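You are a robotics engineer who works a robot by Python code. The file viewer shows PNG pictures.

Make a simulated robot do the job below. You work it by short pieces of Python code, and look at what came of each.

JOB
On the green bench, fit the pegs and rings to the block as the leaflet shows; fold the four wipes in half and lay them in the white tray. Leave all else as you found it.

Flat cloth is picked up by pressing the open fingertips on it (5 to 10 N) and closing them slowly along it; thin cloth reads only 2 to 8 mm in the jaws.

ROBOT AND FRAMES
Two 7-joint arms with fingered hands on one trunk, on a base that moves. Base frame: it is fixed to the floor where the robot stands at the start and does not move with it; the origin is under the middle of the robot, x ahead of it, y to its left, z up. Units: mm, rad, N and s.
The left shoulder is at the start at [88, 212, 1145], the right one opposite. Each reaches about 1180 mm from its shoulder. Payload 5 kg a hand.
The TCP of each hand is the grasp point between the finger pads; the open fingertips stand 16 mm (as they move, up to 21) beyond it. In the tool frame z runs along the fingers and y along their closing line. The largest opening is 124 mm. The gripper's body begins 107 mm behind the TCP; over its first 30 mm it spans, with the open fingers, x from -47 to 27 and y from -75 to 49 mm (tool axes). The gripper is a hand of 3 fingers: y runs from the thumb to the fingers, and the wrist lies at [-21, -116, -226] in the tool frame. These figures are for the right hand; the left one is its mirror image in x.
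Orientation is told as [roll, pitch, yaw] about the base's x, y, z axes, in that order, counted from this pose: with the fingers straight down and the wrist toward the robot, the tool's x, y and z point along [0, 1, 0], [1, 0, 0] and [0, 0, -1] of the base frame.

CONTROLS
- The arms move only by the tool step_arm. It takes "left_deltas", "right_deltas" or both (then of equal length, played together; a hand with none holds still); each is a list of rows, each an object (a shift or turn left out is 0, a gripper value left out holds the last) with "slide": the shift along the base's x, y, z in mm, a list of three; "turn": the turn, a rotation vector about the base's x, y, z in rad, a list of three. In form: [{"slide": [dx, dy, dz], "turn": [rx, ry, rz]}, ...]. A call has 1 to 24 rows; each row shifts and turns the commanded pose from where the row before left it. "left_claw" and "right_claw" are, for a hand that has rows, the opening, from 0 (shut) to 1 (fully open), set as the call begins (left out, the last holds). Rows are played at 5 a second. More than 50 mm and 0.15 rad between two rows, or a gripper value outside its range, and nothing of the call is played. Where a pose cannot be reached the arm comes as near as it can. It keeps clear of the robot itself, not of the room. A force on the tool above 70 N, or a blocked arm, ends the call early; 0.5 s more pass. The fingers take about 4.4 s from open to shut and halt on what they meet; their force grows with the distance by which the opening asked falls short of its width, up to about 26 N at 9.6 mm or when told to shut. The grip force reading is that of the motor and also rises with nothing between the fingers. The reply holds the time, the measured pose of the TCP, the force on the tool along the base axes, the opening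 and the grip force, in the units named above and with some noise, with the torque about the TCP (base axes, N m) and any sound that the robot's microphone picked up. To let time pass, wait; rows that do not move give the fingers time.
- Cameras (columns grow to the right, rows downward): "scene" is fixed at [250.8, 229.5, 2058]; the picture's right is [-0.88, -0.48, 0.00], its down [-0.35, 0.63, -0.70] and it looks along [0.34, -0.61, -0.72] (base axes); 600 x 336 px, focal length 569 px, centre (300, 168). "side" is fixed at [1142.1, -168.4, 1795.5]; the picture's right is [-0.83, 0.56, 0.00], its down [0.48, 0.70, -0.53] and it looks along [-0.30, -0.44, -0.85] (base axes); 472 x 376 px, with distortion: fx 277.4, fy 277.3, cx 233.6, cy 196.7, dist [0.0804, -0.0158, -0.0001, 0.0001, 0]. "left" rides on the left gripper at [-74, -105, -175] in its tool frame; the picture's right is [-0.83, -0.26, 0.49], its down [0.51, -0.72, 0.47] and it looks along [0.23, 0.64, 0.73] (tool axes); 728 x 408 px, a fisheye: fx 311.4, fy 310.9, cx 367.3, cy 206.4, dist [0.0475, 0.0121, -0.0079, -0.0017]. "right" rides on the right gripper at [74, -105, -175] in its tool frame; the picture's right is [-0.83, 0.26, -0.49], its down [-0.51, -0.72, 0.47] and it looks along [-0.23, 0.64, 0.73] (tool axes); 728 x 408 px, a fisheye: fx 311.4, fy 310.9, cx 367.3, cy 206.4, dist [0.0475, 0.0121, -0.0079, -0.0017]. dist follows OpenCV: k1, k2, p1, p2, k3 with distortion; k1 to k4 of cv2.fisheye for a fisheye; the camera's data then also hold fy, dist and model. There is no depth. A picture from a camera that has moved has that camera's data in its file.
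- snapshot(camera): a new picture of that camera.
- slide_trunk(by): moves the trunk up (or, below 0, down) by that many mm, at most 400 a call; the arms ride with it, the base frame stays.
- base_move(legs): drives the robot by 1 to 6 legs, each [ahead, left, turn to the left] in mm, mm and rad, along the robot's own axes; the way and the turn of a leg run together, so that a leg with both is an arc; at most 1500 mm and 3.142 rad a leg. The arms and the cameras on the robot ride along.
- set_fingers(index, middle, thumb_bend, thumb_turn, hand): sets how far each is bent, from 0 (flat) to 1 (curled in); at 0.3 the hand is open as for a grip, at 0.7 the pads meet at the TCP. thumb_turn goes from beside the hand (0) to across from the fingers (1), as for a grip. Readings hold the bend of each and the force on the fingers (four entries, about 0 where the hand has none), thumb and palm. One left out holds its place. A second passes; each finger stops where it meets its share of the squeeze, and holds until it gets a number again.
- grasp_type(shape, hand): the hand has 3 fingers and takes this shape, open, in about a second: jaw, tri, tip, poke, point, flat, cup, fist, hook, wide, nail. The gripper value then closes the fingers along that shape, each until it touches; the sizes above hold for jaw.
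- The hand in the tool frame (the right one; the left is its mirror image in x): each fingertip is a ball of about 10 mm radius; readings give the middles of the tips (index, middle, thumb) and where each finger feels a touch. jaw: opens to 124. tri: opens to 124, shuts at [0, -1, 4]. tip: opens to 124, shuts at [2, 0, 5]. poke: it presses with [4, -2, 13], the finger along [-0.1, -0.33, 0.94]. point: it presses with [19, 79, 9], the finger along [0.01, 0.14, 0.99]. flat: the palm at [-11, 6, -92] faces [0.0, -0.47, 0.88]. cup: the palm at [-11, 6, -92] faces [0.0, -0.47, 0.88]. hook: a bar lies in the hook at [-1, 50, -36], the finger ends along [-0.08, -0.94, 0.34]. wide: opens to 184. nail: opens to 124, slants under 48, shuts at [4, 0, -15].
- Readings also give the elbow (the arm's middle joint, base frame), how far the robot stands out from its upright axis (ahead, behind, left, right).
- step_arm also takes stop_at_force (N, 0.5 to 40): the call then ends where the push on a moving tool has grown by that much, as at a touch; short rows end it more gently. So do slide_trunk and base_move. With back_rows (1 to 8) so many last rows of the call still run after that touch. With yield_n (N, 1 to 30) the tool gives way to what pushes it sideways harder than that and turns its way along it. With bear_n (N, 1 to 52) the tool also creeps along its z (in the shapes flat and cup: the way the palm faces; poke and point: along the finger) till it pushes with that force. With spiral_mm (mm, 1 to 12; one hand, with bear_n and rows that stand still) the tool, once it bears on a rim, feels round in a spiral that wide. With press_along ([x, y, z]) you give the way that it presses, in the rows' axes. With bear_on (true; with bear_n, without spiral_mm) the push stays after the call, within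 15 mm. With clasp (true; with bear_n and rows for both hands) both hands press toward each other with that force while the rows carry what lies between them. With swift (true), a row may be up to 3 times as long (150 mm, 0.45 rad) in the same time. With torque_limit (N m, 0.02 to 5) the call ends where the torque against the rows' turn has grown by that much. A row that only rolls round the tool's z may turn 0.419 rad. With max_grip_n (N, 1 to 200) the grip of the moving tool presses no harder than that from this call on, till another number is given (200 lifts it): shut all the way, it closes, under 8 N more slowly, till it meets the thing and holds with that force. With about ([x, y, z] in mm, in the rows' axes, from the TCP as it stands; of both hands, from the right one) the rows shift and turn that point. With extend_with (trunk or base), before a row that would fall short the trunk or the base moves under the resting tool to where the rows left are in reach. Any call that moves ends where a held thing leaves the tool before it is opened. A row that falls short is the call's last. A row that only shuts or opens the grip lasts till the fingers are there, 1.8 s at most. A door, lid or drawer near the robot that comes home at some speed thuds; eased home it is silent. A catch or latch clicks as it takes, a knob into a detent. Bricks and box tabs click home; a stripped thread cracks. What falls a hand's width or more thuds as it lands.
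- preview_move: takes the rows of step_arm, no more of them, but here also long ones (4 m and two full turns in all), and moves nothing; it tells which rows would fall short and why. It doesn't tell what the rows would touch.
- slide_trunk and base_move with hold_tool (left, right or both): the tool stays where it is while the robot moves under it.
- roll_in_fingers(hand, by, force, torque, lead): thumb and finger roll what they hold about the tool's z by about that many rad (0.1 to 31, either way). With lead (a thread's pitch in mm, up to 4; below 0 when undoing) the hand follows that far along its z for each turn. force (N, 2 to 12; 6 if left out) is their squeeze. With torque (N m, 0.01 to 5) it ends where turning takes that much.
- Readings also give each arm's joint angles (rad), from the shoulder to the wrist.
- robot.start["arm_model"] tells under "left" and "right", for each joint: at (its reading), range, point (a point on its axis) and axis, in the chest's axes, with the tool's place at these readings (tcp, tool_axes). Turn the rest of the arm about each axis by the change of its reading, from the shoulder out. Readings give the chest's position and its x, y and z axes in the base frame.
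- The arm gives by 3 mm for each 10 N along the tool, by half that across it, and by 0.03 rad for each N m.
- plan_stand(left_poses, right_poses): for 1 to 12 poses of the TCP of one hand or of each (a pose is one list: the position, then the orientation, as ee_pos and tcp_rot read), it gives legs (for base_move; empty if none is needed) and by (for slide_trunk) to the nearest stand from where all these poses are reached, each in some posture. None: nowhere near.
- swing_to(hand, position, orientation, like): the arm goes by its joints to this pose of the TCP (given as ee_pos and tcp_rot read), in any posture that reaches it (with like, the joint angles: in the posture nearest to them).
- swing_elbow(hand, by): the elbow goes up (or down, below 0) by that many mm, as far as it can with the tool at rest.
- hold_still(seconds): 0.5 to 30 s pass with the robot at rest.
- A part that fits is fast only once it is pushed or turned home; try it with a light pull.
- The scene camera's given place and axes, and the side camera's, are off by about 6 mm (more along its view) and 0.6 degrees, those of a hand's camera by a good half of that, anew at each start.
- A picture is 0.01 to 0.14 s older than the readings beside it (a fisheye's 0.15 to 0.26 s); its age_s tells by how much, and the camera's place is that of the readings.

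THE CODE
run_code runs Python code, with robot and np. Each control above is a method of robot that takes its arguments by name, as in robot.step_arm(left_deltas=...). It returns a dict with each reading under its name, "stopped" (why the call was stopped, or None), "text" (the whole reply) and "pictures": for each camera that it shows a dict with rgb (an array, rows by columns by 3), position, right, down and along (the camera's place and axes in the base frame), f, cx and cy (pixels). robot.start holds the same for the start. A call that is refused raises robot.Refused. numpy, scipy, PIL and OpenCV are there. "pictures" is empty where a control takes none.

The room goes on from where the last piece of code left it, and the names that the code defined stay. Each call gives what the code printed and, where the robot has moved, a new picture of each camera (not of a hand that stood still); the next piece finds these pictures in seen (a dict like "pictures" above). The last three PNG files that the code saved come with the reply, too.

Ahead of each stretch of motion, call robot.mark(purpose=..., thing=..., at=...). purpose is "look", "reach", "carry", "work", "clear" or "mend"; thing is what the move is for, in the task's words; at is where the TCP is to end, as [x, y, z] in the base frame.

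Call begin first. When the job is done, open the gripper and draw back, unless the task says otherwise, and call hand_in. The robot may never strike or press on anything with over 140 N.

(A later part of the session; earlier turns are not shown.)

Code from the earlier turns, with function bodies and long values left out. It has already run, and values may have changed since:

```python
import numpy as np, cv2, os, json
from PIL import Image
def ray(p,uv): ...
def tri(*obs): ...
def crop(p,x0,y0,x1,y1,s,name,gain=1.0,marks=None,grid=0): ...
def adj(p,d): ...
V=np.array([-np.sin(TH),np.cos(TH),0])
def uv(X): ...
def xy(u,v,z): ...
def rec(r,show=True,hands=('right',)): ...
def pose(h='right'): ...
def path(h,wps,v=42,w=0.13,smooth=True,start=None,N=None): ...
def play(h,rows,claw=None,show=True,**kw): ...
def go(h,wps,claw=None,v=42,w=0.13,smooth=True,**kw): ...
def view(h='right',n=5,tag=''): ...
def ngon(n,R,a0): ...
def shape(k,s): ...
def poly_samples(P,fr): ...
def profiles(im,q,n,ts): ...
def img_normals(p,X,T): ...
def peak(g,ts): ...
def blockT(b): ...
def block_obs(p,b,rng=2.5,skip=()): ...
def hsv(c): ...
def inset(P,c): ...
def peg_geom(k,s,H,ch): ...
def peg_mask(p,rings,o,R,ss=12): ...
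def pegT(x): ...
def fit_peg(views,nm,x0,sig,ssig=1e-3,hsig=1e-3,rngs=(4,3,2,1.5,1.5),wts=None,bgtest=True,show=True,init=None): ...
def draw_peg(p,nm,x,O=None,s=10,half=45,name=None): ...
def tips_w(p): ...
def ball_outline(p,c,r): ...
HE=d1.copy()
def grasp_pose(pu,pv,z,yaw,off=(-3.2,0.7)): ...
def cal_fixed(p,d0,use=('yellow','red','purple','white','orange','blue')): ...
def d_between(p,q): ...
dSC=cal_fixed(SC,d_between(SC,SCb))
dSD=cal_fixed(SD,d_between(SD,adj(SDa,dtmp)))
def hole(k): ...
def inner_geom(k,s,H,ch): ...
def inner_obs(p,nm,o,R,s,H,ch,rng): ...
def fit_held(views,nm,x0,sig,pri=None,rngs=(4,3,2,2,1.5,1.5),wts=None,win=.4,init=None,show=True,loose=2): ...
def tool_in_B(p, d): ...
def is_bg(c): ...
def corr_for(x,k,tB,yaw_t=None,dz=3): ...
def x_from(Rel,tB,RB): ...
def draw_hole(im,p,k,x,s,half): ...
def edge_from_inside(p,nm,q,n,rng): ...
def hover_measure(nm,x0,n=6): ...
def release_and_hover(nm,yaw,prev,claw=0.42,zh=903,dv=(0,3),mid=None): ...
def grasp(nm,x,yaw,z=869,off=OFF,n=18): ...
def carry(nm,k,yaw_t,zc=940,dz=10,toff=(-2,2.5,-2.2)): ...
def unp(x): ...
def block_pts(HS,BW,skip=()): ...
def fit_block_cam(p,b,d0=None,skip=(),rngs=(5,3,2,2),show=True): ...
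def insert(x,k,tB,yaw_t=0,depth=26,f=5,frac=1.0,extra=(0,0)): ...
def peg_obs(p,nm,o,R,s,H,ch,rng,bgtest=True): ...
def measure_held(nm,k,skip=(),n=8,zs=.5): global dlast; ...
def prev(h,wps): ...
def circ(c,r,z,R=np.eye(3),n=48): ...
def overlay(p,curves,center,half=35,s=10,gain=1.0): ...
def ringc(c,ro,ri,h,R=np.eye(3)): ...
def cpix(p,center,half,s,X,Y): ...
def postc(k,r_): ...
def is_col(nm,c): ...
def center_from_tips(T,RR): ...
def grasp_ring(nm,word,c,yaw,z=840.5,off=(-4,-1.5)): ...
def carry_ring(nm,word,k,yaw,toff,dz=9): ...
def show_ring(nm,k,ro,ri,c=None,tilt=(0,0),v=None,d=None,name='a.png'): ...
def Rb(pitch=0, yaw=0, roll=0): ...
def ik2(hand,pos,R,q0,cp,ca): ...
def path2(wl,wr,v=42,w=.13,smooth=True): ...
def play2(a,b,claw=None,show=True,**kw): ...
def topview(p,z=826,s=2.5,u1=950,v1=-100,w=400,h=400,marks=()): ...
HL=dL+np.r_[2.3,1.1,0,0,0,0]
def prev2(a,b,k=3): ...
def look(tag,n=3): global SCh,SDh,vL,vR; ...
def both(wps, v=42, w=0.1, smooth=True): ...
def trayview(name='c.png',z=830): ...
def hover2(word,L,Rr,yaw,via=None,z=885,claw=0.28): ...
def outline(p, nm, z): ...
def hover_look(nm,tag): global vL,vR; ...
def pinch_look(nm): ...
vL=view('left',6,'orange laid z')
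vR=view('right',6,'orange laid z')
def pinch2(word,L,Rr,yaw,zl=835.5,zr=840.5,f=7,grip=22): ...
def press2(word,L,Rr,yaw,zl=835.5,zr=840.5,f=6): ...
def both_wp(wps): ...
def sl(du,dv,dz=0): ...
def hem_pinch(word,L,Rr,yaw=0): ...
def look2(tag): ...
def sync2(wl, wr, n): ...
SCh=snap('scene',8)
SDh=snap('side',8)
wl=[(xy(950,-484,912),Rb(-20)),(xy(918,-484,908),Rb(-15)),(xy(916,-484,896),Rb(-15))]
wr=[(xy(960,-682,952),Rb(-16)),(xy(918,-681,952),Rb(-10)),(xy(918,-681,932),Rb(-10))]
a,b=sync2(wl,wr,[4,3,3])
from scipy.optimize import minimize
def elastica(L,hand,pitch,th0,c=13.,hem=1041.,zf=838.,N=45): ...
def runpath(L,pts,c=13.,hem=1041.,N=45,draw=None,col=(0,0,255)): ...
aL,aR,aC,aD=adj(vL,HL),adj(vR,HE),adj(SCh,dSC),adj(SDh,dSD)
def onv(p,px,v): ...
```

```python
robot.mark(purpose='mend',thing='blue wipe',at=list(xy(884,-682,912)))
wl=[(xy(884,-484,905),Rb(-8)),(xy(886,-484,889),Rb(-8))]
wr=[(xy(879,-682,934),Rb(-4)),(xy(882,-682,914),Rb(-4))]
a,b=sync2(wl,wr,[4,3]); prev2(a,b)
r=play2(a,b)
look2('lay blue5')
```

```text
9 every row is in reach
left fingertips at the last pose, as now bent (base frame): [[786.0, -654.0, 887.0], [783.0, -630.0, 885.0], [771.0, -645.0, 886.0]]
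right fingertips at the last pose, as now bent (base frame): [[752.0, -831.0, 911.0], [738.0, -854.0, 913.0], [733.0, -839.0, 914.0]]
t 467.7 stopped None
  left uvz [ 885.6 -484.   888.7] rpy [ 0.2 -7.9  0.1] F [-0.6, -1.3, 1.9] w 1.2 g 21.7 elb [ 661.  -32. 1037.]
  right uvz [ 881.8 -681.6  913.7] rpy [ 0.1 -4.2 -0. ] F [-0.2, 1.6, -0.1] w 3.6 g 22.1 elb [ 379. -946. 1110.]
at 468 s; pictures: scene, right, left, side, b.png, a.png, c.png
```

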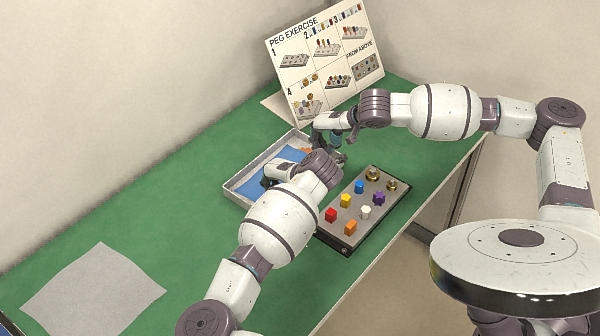

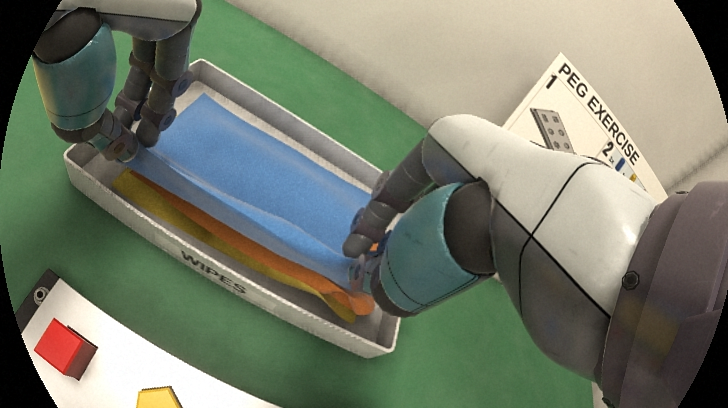

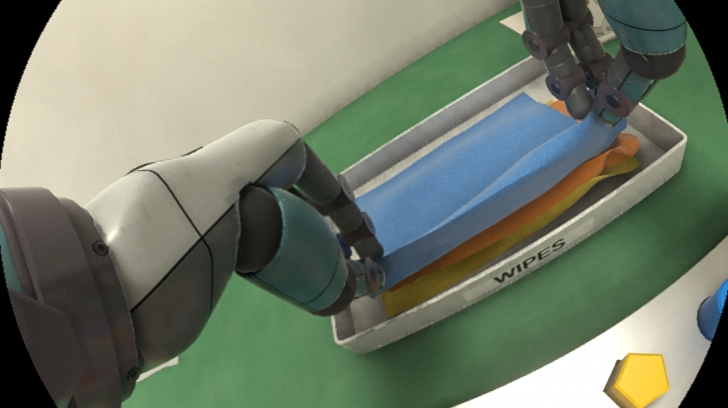

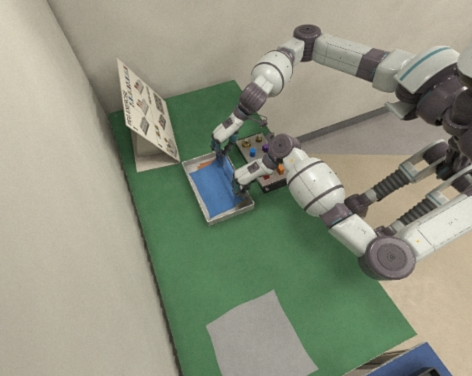

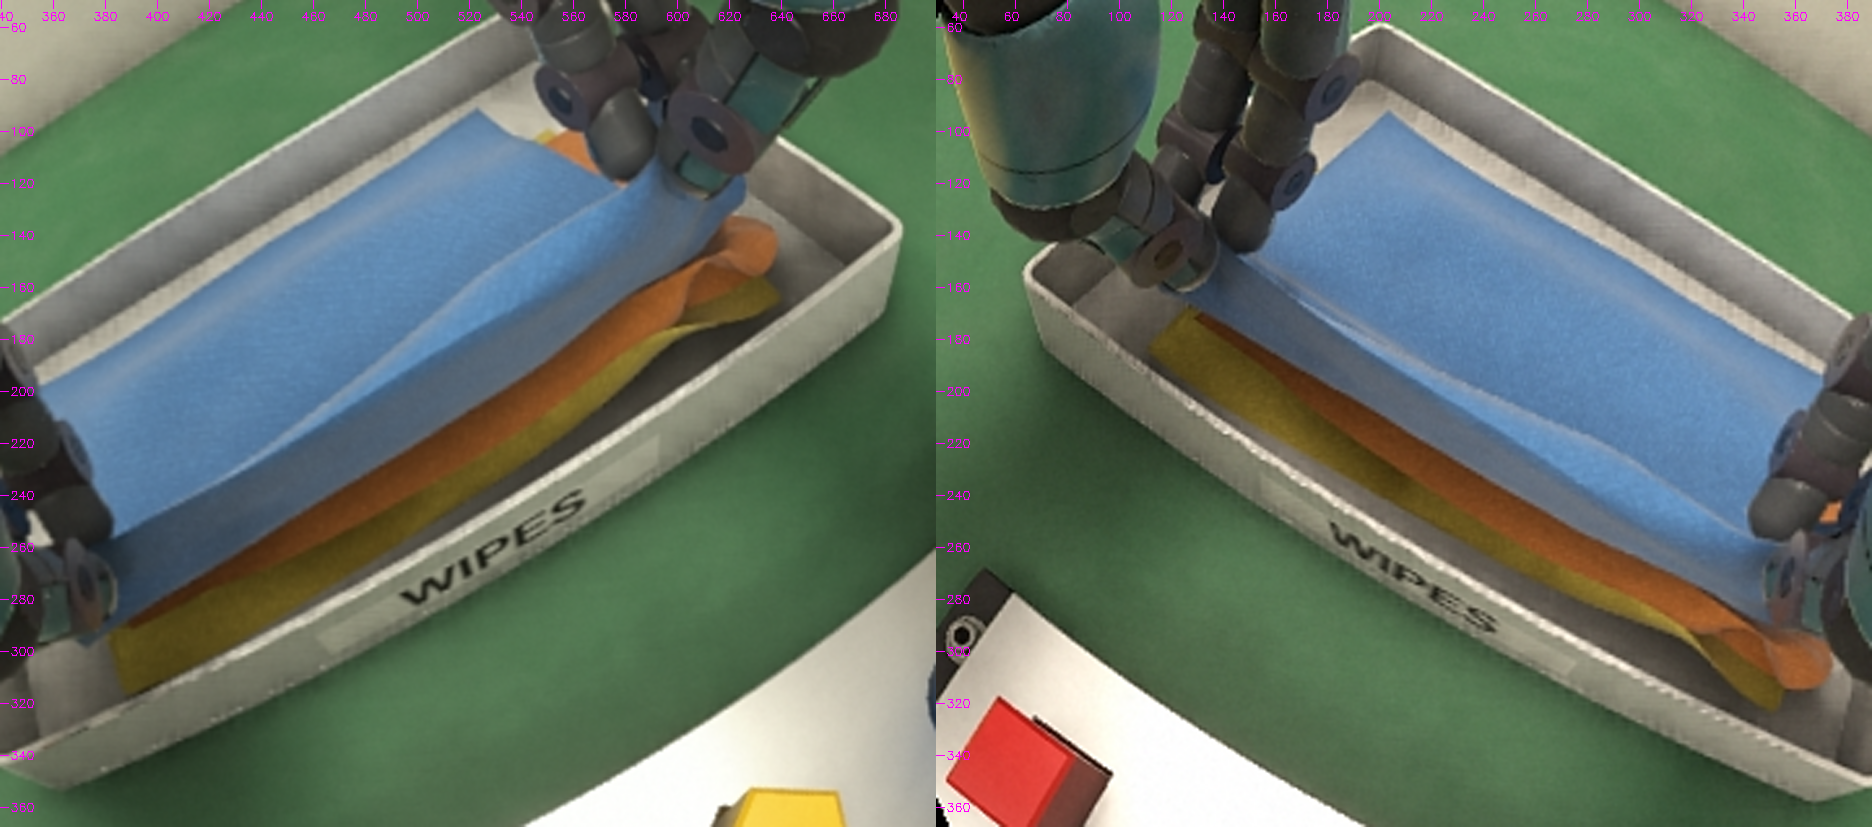

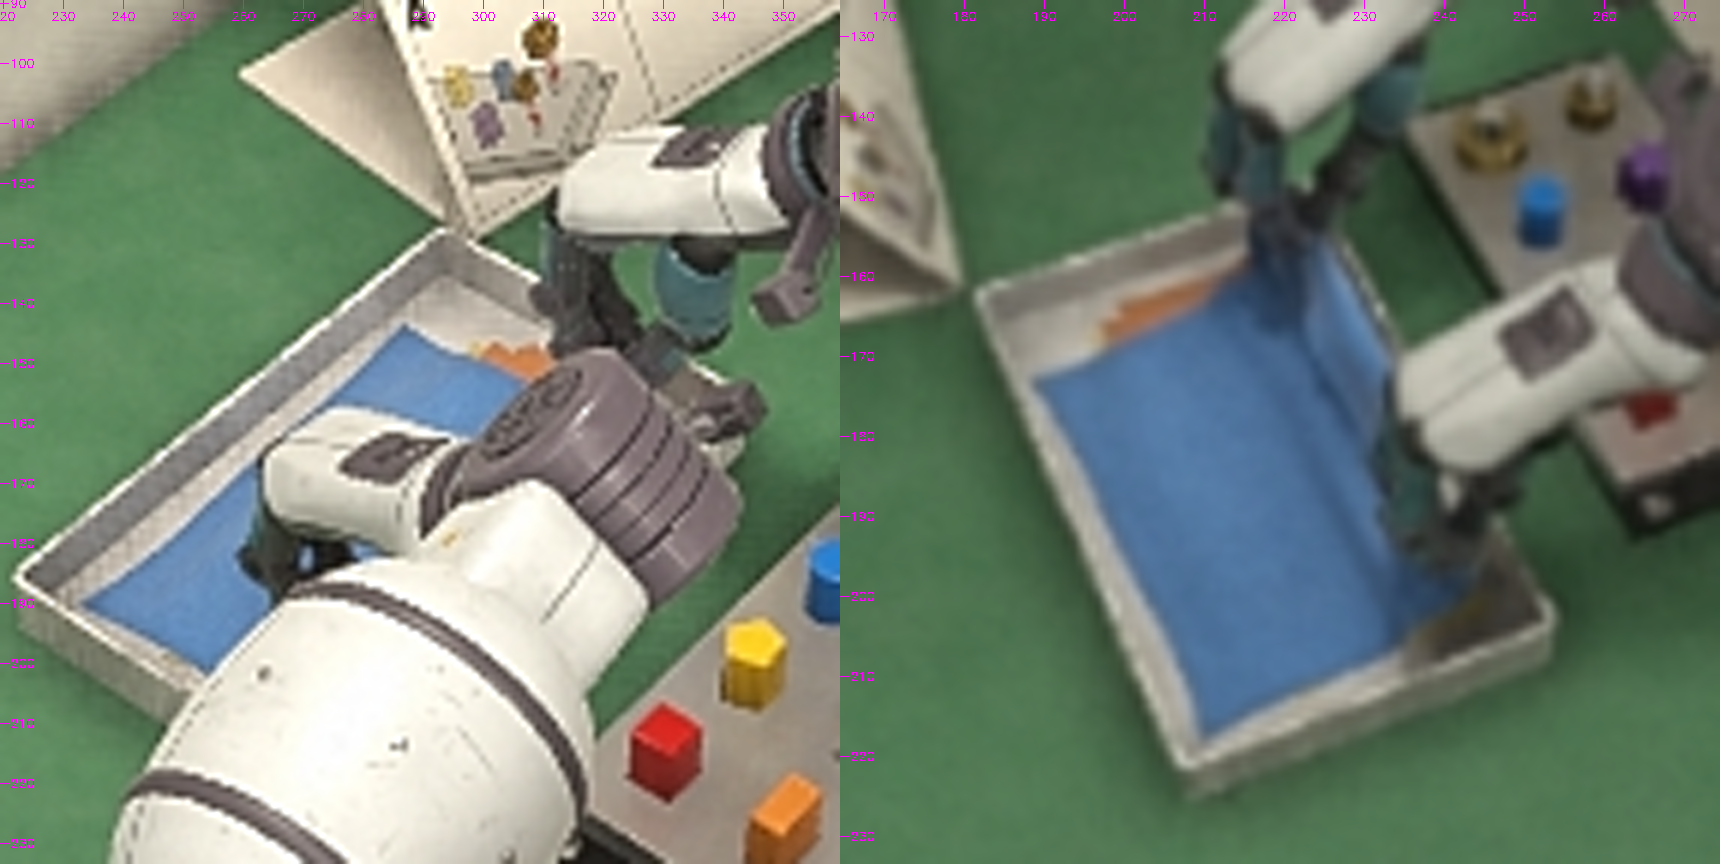

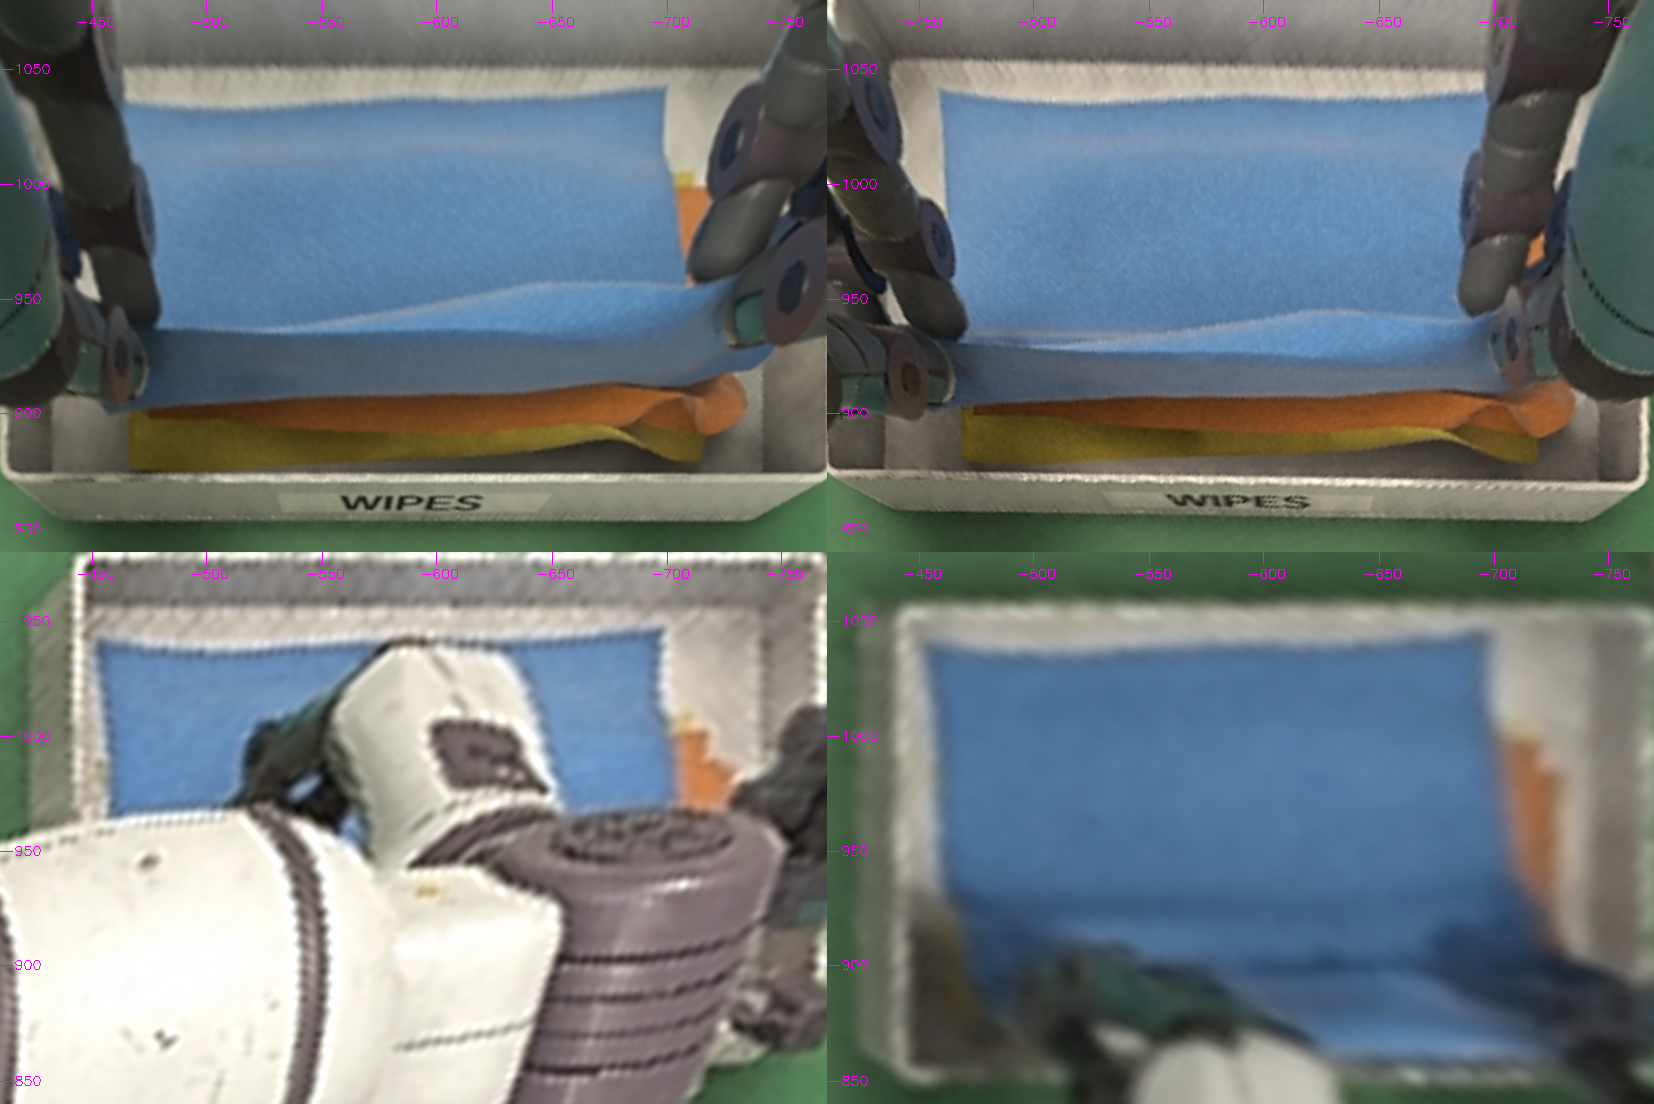

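```python
for L,c in ((205,9),(200,10),(210,8),(205,12)):
    print(L,c,'before',runpath(L,[(907,974,-1),(907,957,-6),(958,926,-16),(1012,894,-22)],c,hem=1045))
    for zz in (915,905,895):
        print('   z',zz,runpath(L,[(882,914,-4),(920,zz,-8),(965,zz-12,-14),(1012,868,-20)],c,hem=1043))
for L,c in ((180,9),(180,12)):
    print(L,c,'before',runpath(L,[(914,939,-1),(912,924,-6),(943,908,-16),(984,893,-24)],c,hem=1040))
    for zz in (893,885,878):
        print('   z',zz,runpath(L,[(886,891,-8),(920,zz,-16),(960,zz,-26),(985,zz-3,-30)],c,hem=1039))
```

```text
205 9 before lock at hand (975,916) crease s=105 apex 943
   z 915 lock at hand (961,904) crease s=115 apex 930
   z 905 lock at hand (950,897) crease s=127 apex 918
   z 895 lock at hand (946,888) crease s=132 apex 913
200 10 before lock at hand (982,912) crease s=100 apex 949
   z 915 lock at hand (968,901) crease s=112 apex 934
   z 905 lock at hand (961,894) crease s=118 apex 928
   z 895 lock at hand (950,887) crease s=130 apex 916
210 8 before lock at hand (968,920) crease s=107 apex 940
   z 915 lock at hand (950,907) crease s=125 apex 921
   z 905 lock at hand (942,899) crease s=130 apex 915
   z 895 lock at hand (935,891) crease s=139 apex 907
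205 12 before lock at hand (988,908) crease s=101 apex 947
   z 915 lock at hand (971,898) crease s=116 apex 930
   z 905 lock at hand (968,891) crease s=119 apex 928
   z 895 lock at hand (958,885) crease s=130 apex 917
180 9 before lock at hand (973,897) crease s=98 apex 945
   z 893 lock at hand (967,892) crease s=102 apex 940
   z 885 lock at hand (960,885) crease s=110 apex 932
   z 878 lock at hand (952,878) crease s=118 apex 924
180 12 before no lock; apex 944, s at apex 100, lowest top 843
   z 893 lock at hand (981,890) crease s=99 apex 943
   z 885 lock at hand (978,883) crease s=103 apex 940
   z 878 lock at hand (971,877) crease s=109 apex 933
at 468 s; pictures: none, as the robot has not moved
```

```python
robot.mark(purpose='work',thing='blue wipe',at=list(xy(995,-683,877)))
wl=[(xy(903,-484,892),Rb(-21)),(xy(932,-485,886),Rb(-29)),(xy(955,-485,882),Rb(-32)),(xy(974,-485,880),Rb(-32))]
wr=[(xy(903,-682,907),Rb(-6)),(xy(935,-683,898),Rb(-10)),(xy(965,-683,888),Rb(-14)),(xy(995,-683,877),Rb(-17))]
a,b=sync2(wl,wr,[3,3,3,3]); prev2(a,b)
r=play2(a,b)
look2('lay blue6')
```

```text
14 every row is in reach
left fingertips at the last pose, as now bent (base frame): [[873.0, -672.0, 883.0], [871.0, -648.0, 878.0], [859.0, -663.0, 875.0]]
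right fingertips at the last pose, as now bent (base frame): [[863.0, -854.0, 878.0], [849.0, -877.0, 877.0], [845.0, -862.0, 877.0]]
t 470.9 stopped None
  left uvz [ 973.9 -485.1  879.7] rpy [  0.  -31.6   0.1] F [-0.7, -1.4, 1.1] w 1.2 g 21.8 elb [ 659.  -32. 1029.]
  right uvz [ 994.9 -683.2  878. ] rpy [  0.  -16.8  -0.2] F [-0.3, 1.3, 0.2] w 3.6 g 22.1 elb [ 431. -916. 1074.]
at 471 s; pictures: scene, right, left, side, b.png, a.png, c.png
```

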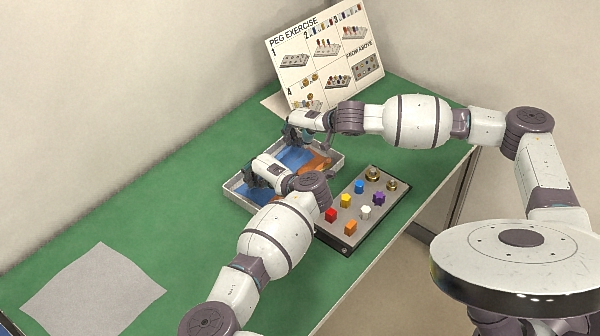

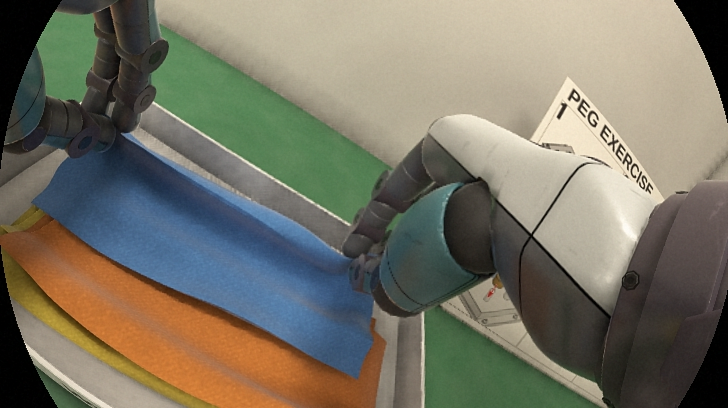

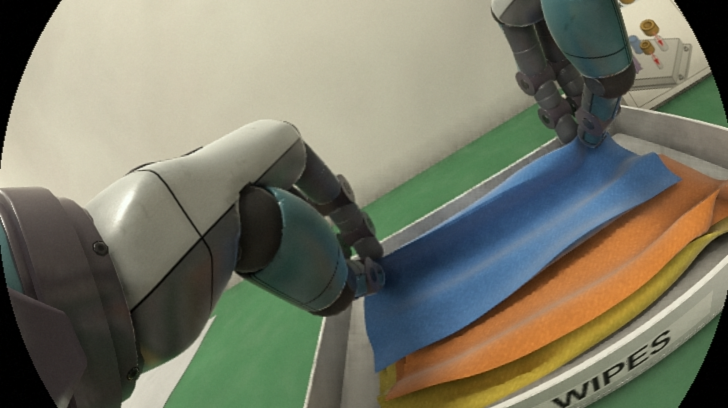

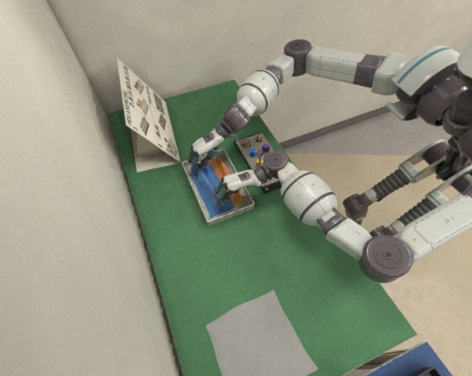

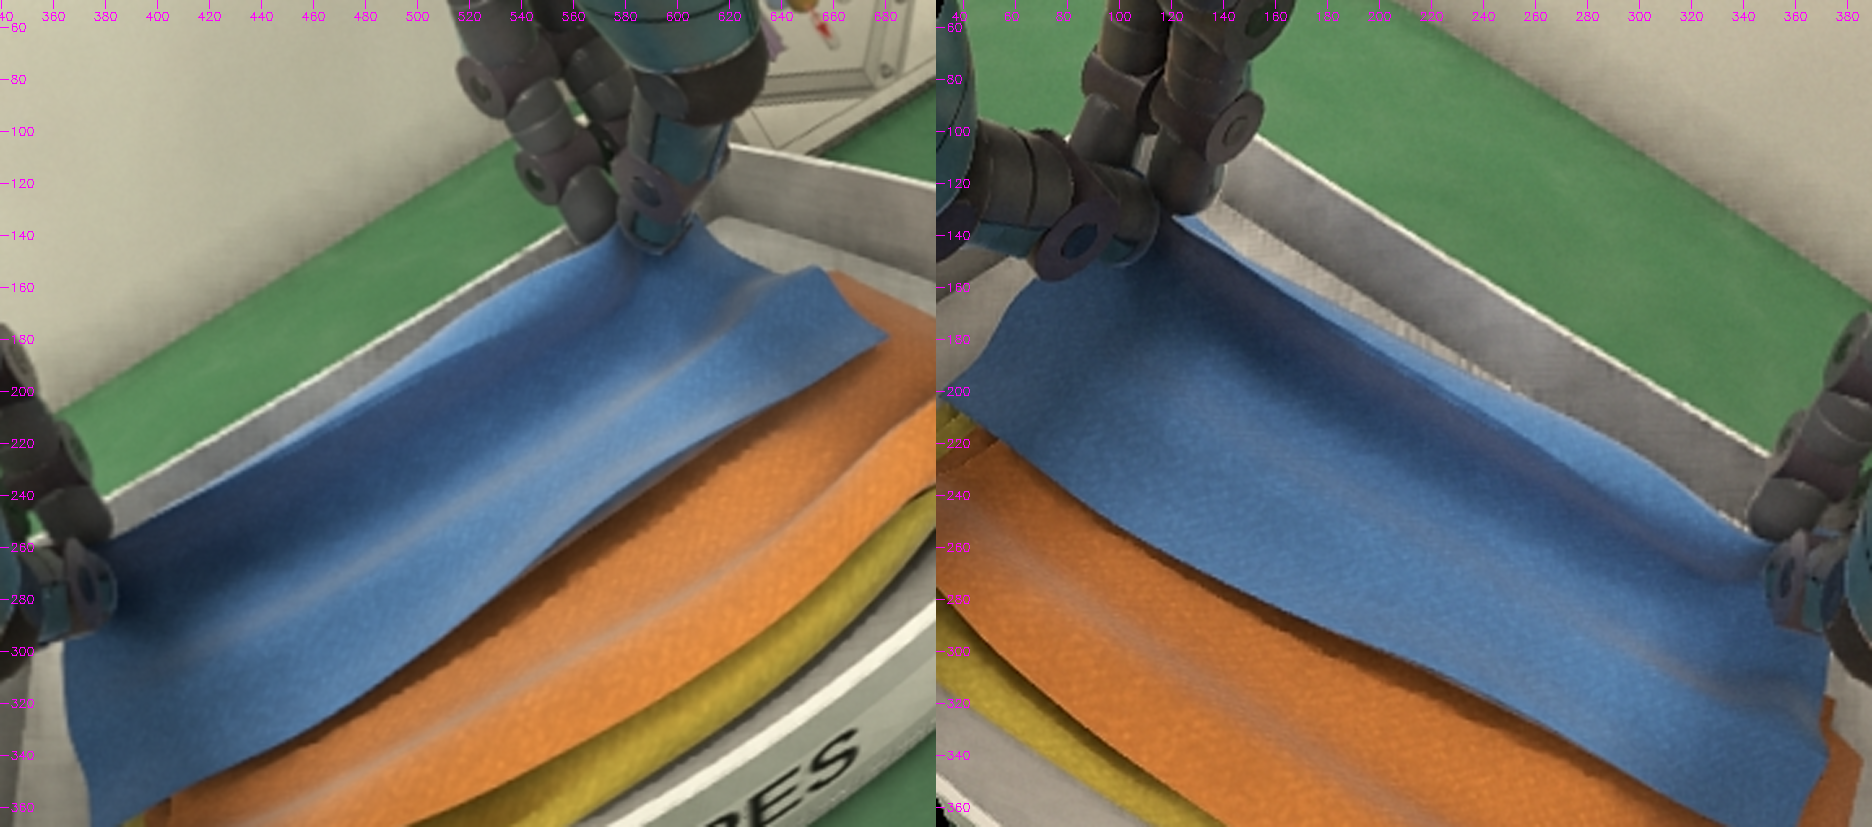

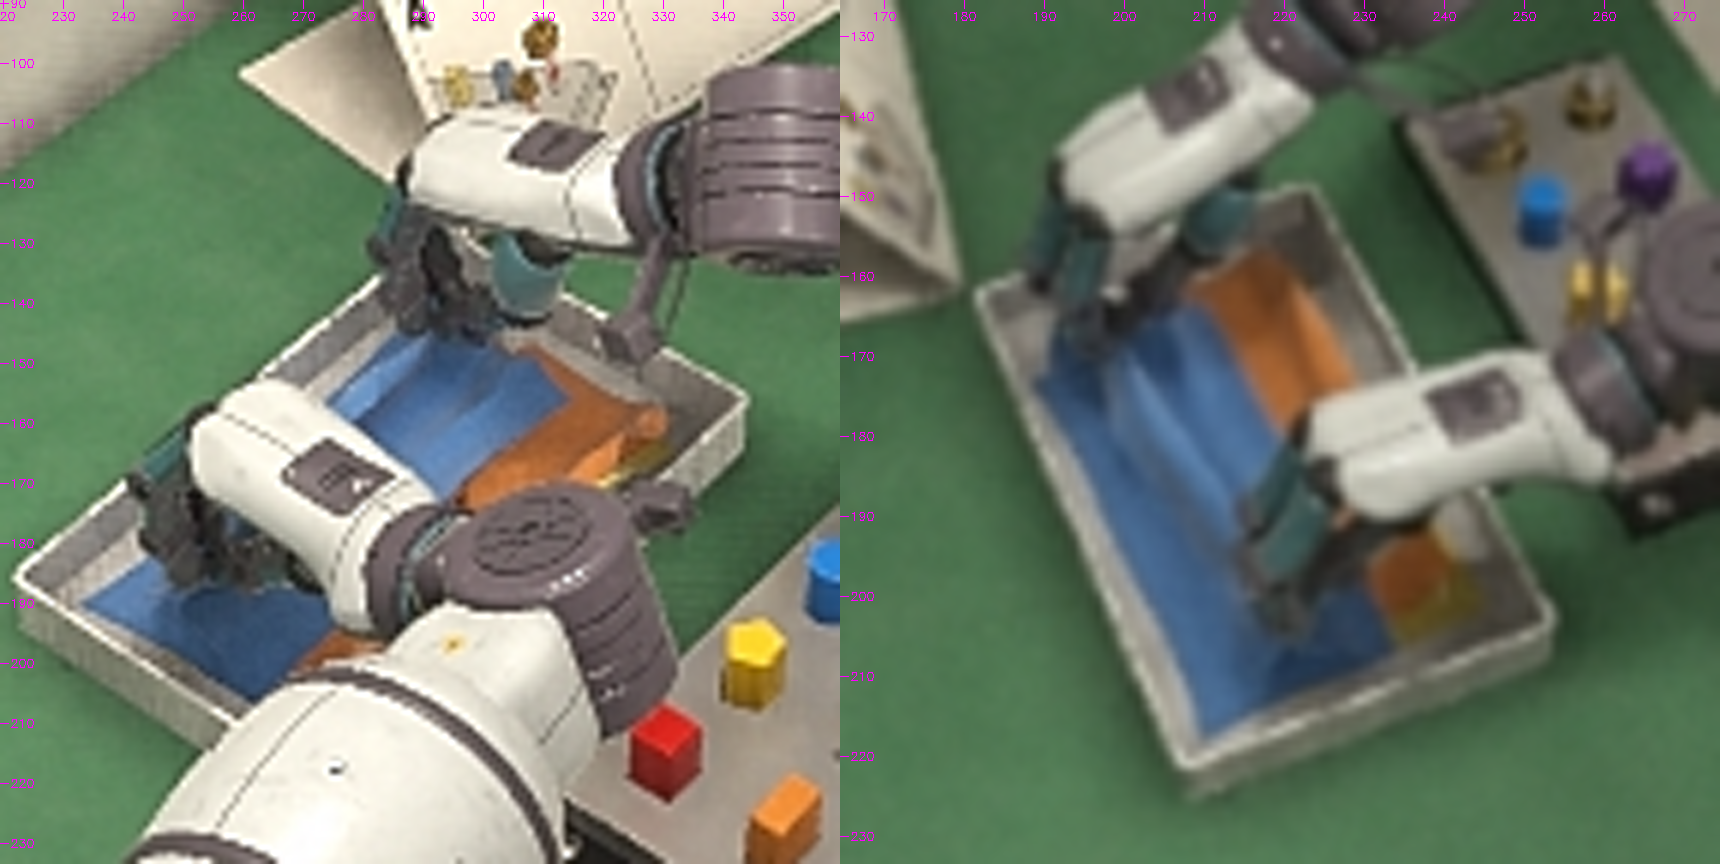

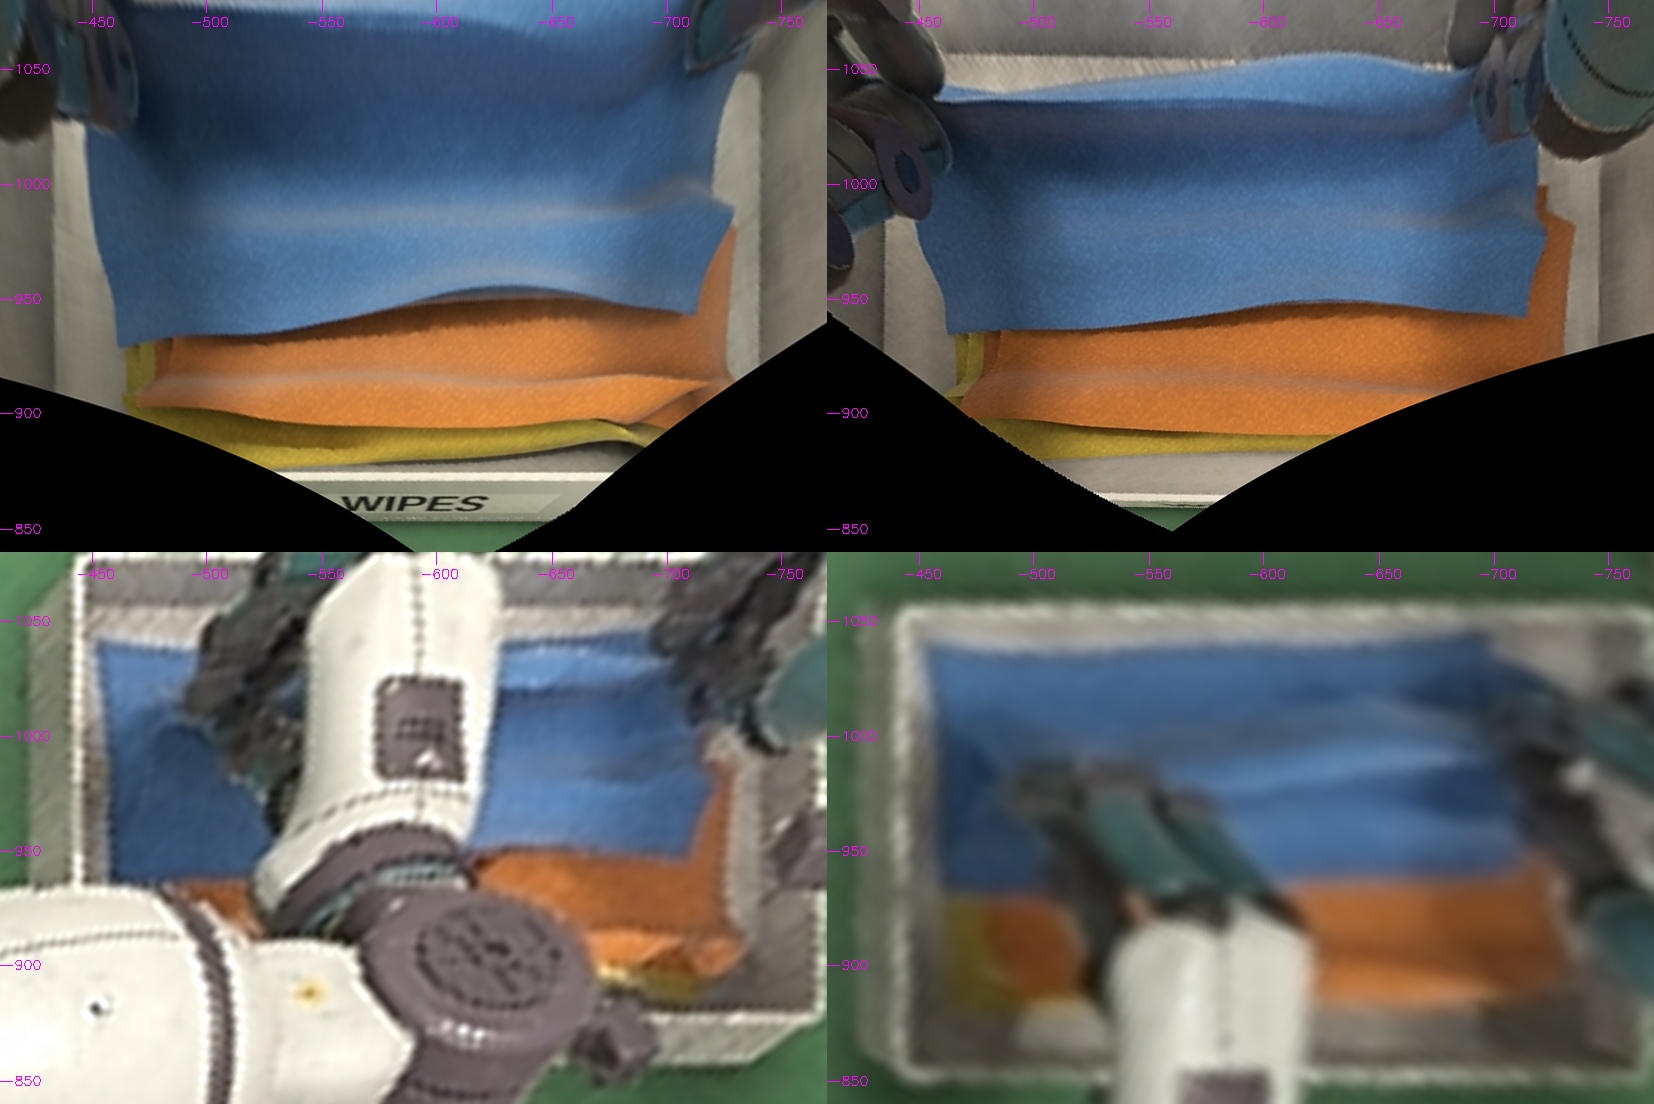

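```python
vL=view('left',5,'blue6'); vR=view('right',5,'blue6')
aL,aR,aC,aD=adj(vL,HL),adj(vR,HE),adj(SCh,dSC),adj(SDh,dSD)
Image.fromarray(np.hstack([crop(vL,580,100,700,220,7,None,gain=1.5,grid=10),crop(vR,300,280,420,400,7,None,gain=1.5,grid=10)])).save('a.png')
Image.fromarray(np.hstack([crop(vL,330,280,450,400,7,None,gain=1.7,grid=10),crop(vR,10,120,130,240,7,None,gain=1.7,grid=10)])).save('b.png')
for nm,pl,pr in (('A right crease',(681,179),(360,378)),('B bump',(655,153),(372,340)),('left crease',(375,374),(31,202))):
    X,e=tri((aL,pl),(aR,pr)); print(nm,uv(X).round(1),e)
```

```text
A right crease [ 949.5 -720.4  819.1] [1.5, 1.5]
B bump [ 974.3 -718.9  834.4] [0.2, 0.2]
left crease [ 942.  -450.7  812. ] [1.2, 1.2]
at 471 s; pictures: a.png, b.png
```

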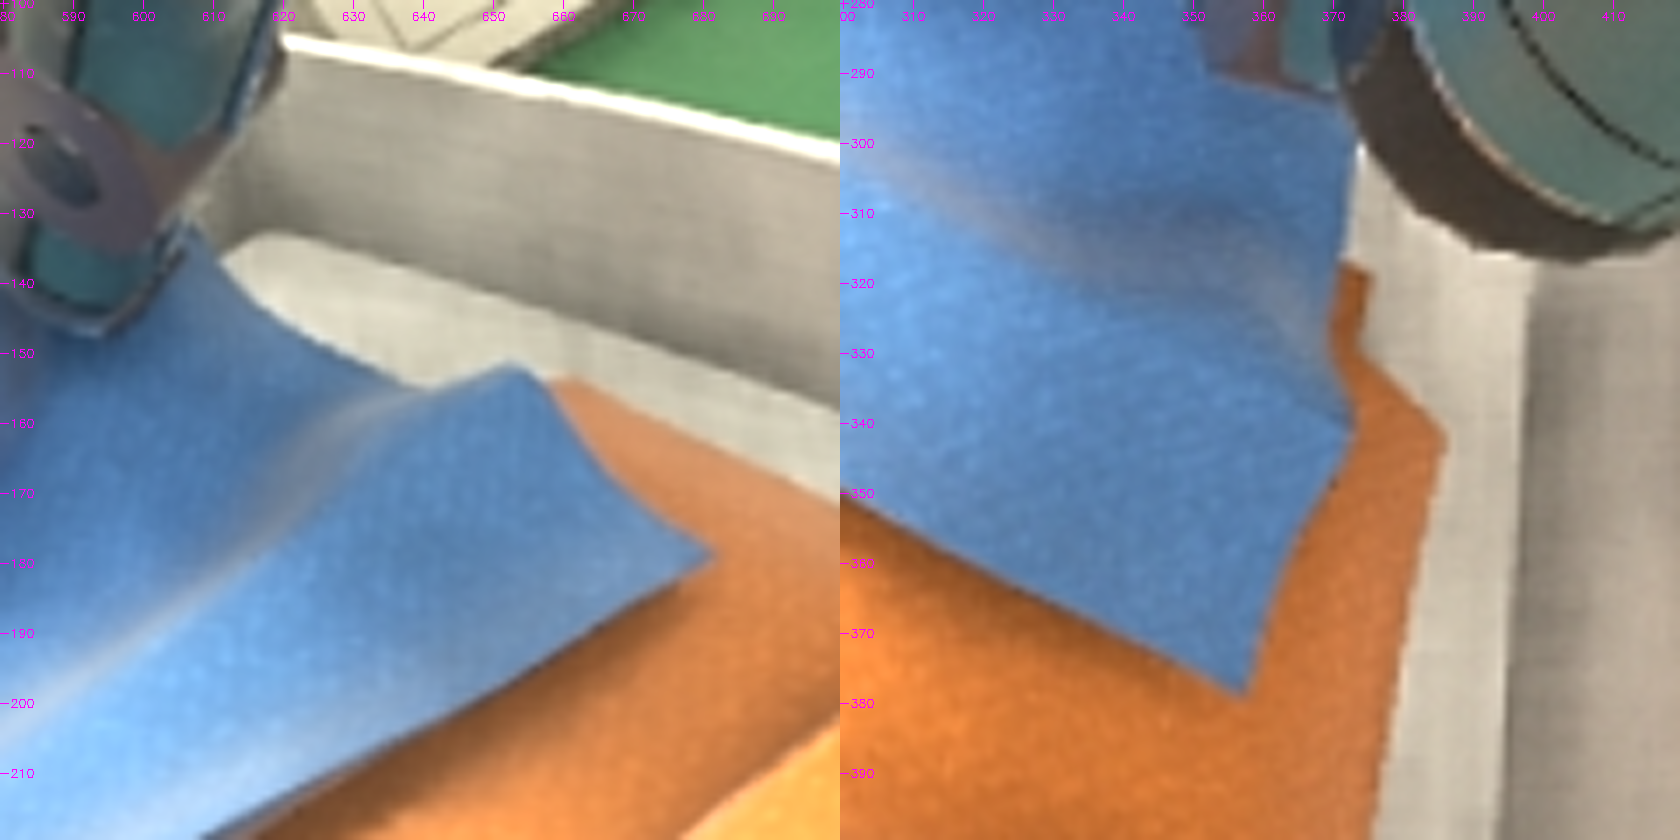

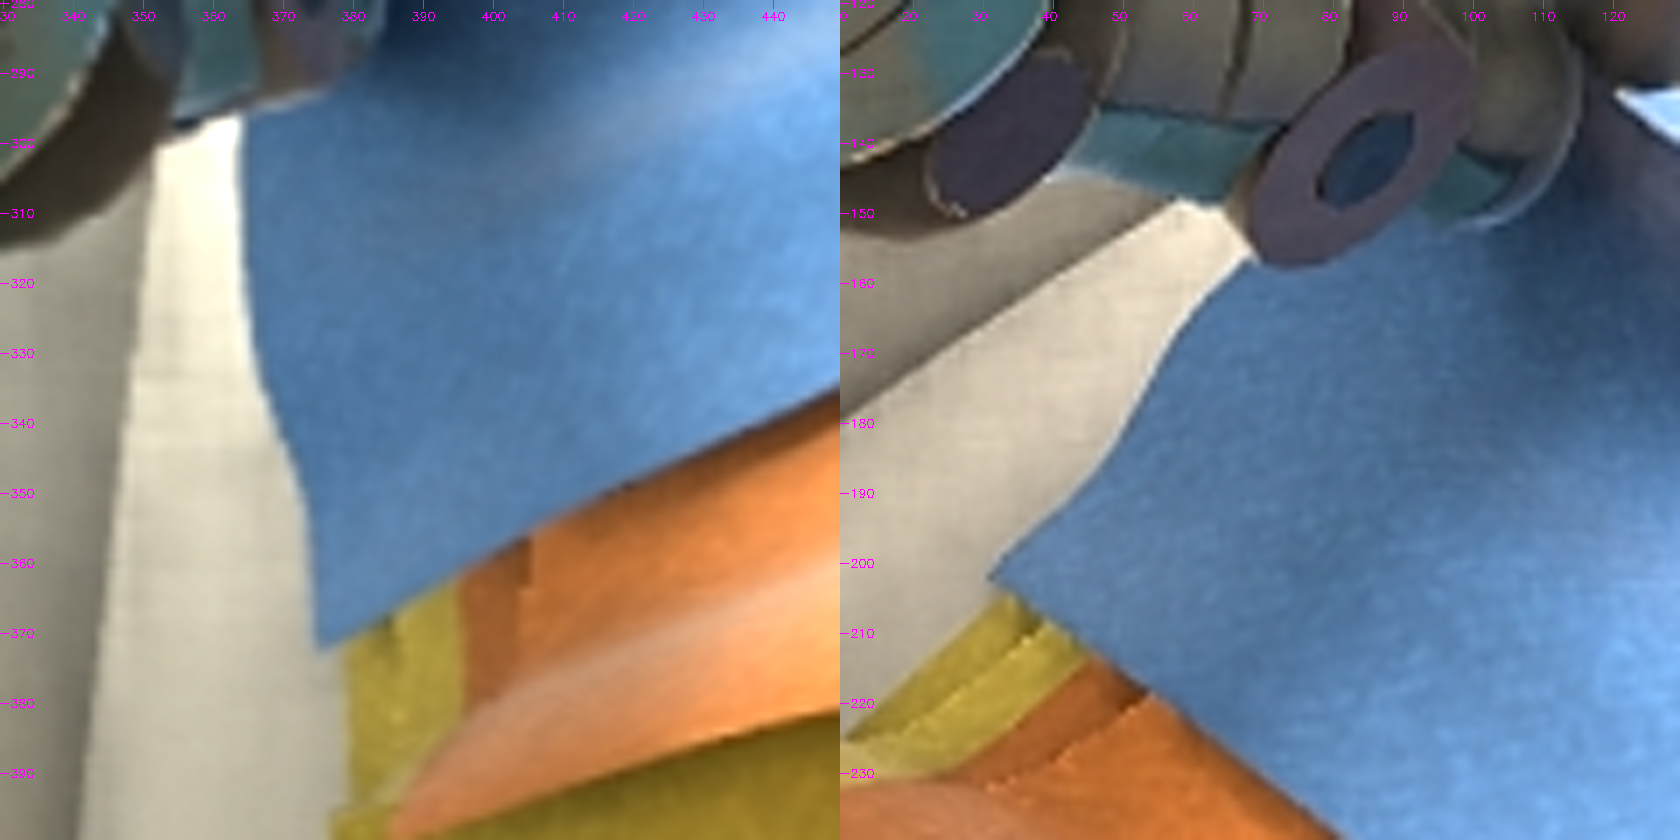

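```python
robot.mark(purpose='work',thing='blue wipe',at=list(xy(1012,-677,863)))
wl=[(xy(986,-483,885),Rb(-34)),(xy(1000,-480,882),Rb(-35)),(xy(998,-479,871),Rb(-35)),(xy(990,-479,860),Rb(-33))]
wr=[(xy(1005,-681,876),Rb(-17)),(xy(1015,-678,872),Rb(-18)),(xy(1015,-677,867),Rb(-18)),(xy(1012,-677,863),Rb(-18))]
a,b=sync2(wl,wr,[2,2,2,2]); prev2(a,b)
r=play2(a,b)
look2('lay blue7')
```

```text
10 every row is in reach
left fingertips at the last pose, as now bent (base frame): [[889.0, -669.0, 864.0], [888.0, -645.0, 859.0], [876.0, -660.0, 855.0]]
right fingertips at the last pose, as now bent (base frame): [[880.0, -851.0, 863.0], [867.0, -874.0, 862.0], [863.0, -859.0, 862.0]]
t 473.9 stopped None
  left uvz [ 990.4 -479.   860.9] rpy [ -0.3 -33.4  -0.2] F [-0.5, -1.1, 1.4] w 1.2 g 21.7 elb [ 655.  -28. 1017.]
  right uvz [1012.5 -676.9  862.1] rpy [  0.  -18.1   0.3] F [-0.3, 1.1, -0.1] w 3.6 g 22.4 elb [ 442. -908. 1067.]
at 476 s; pictures: scene, right, left, side, b.png, a.png, c.png
```

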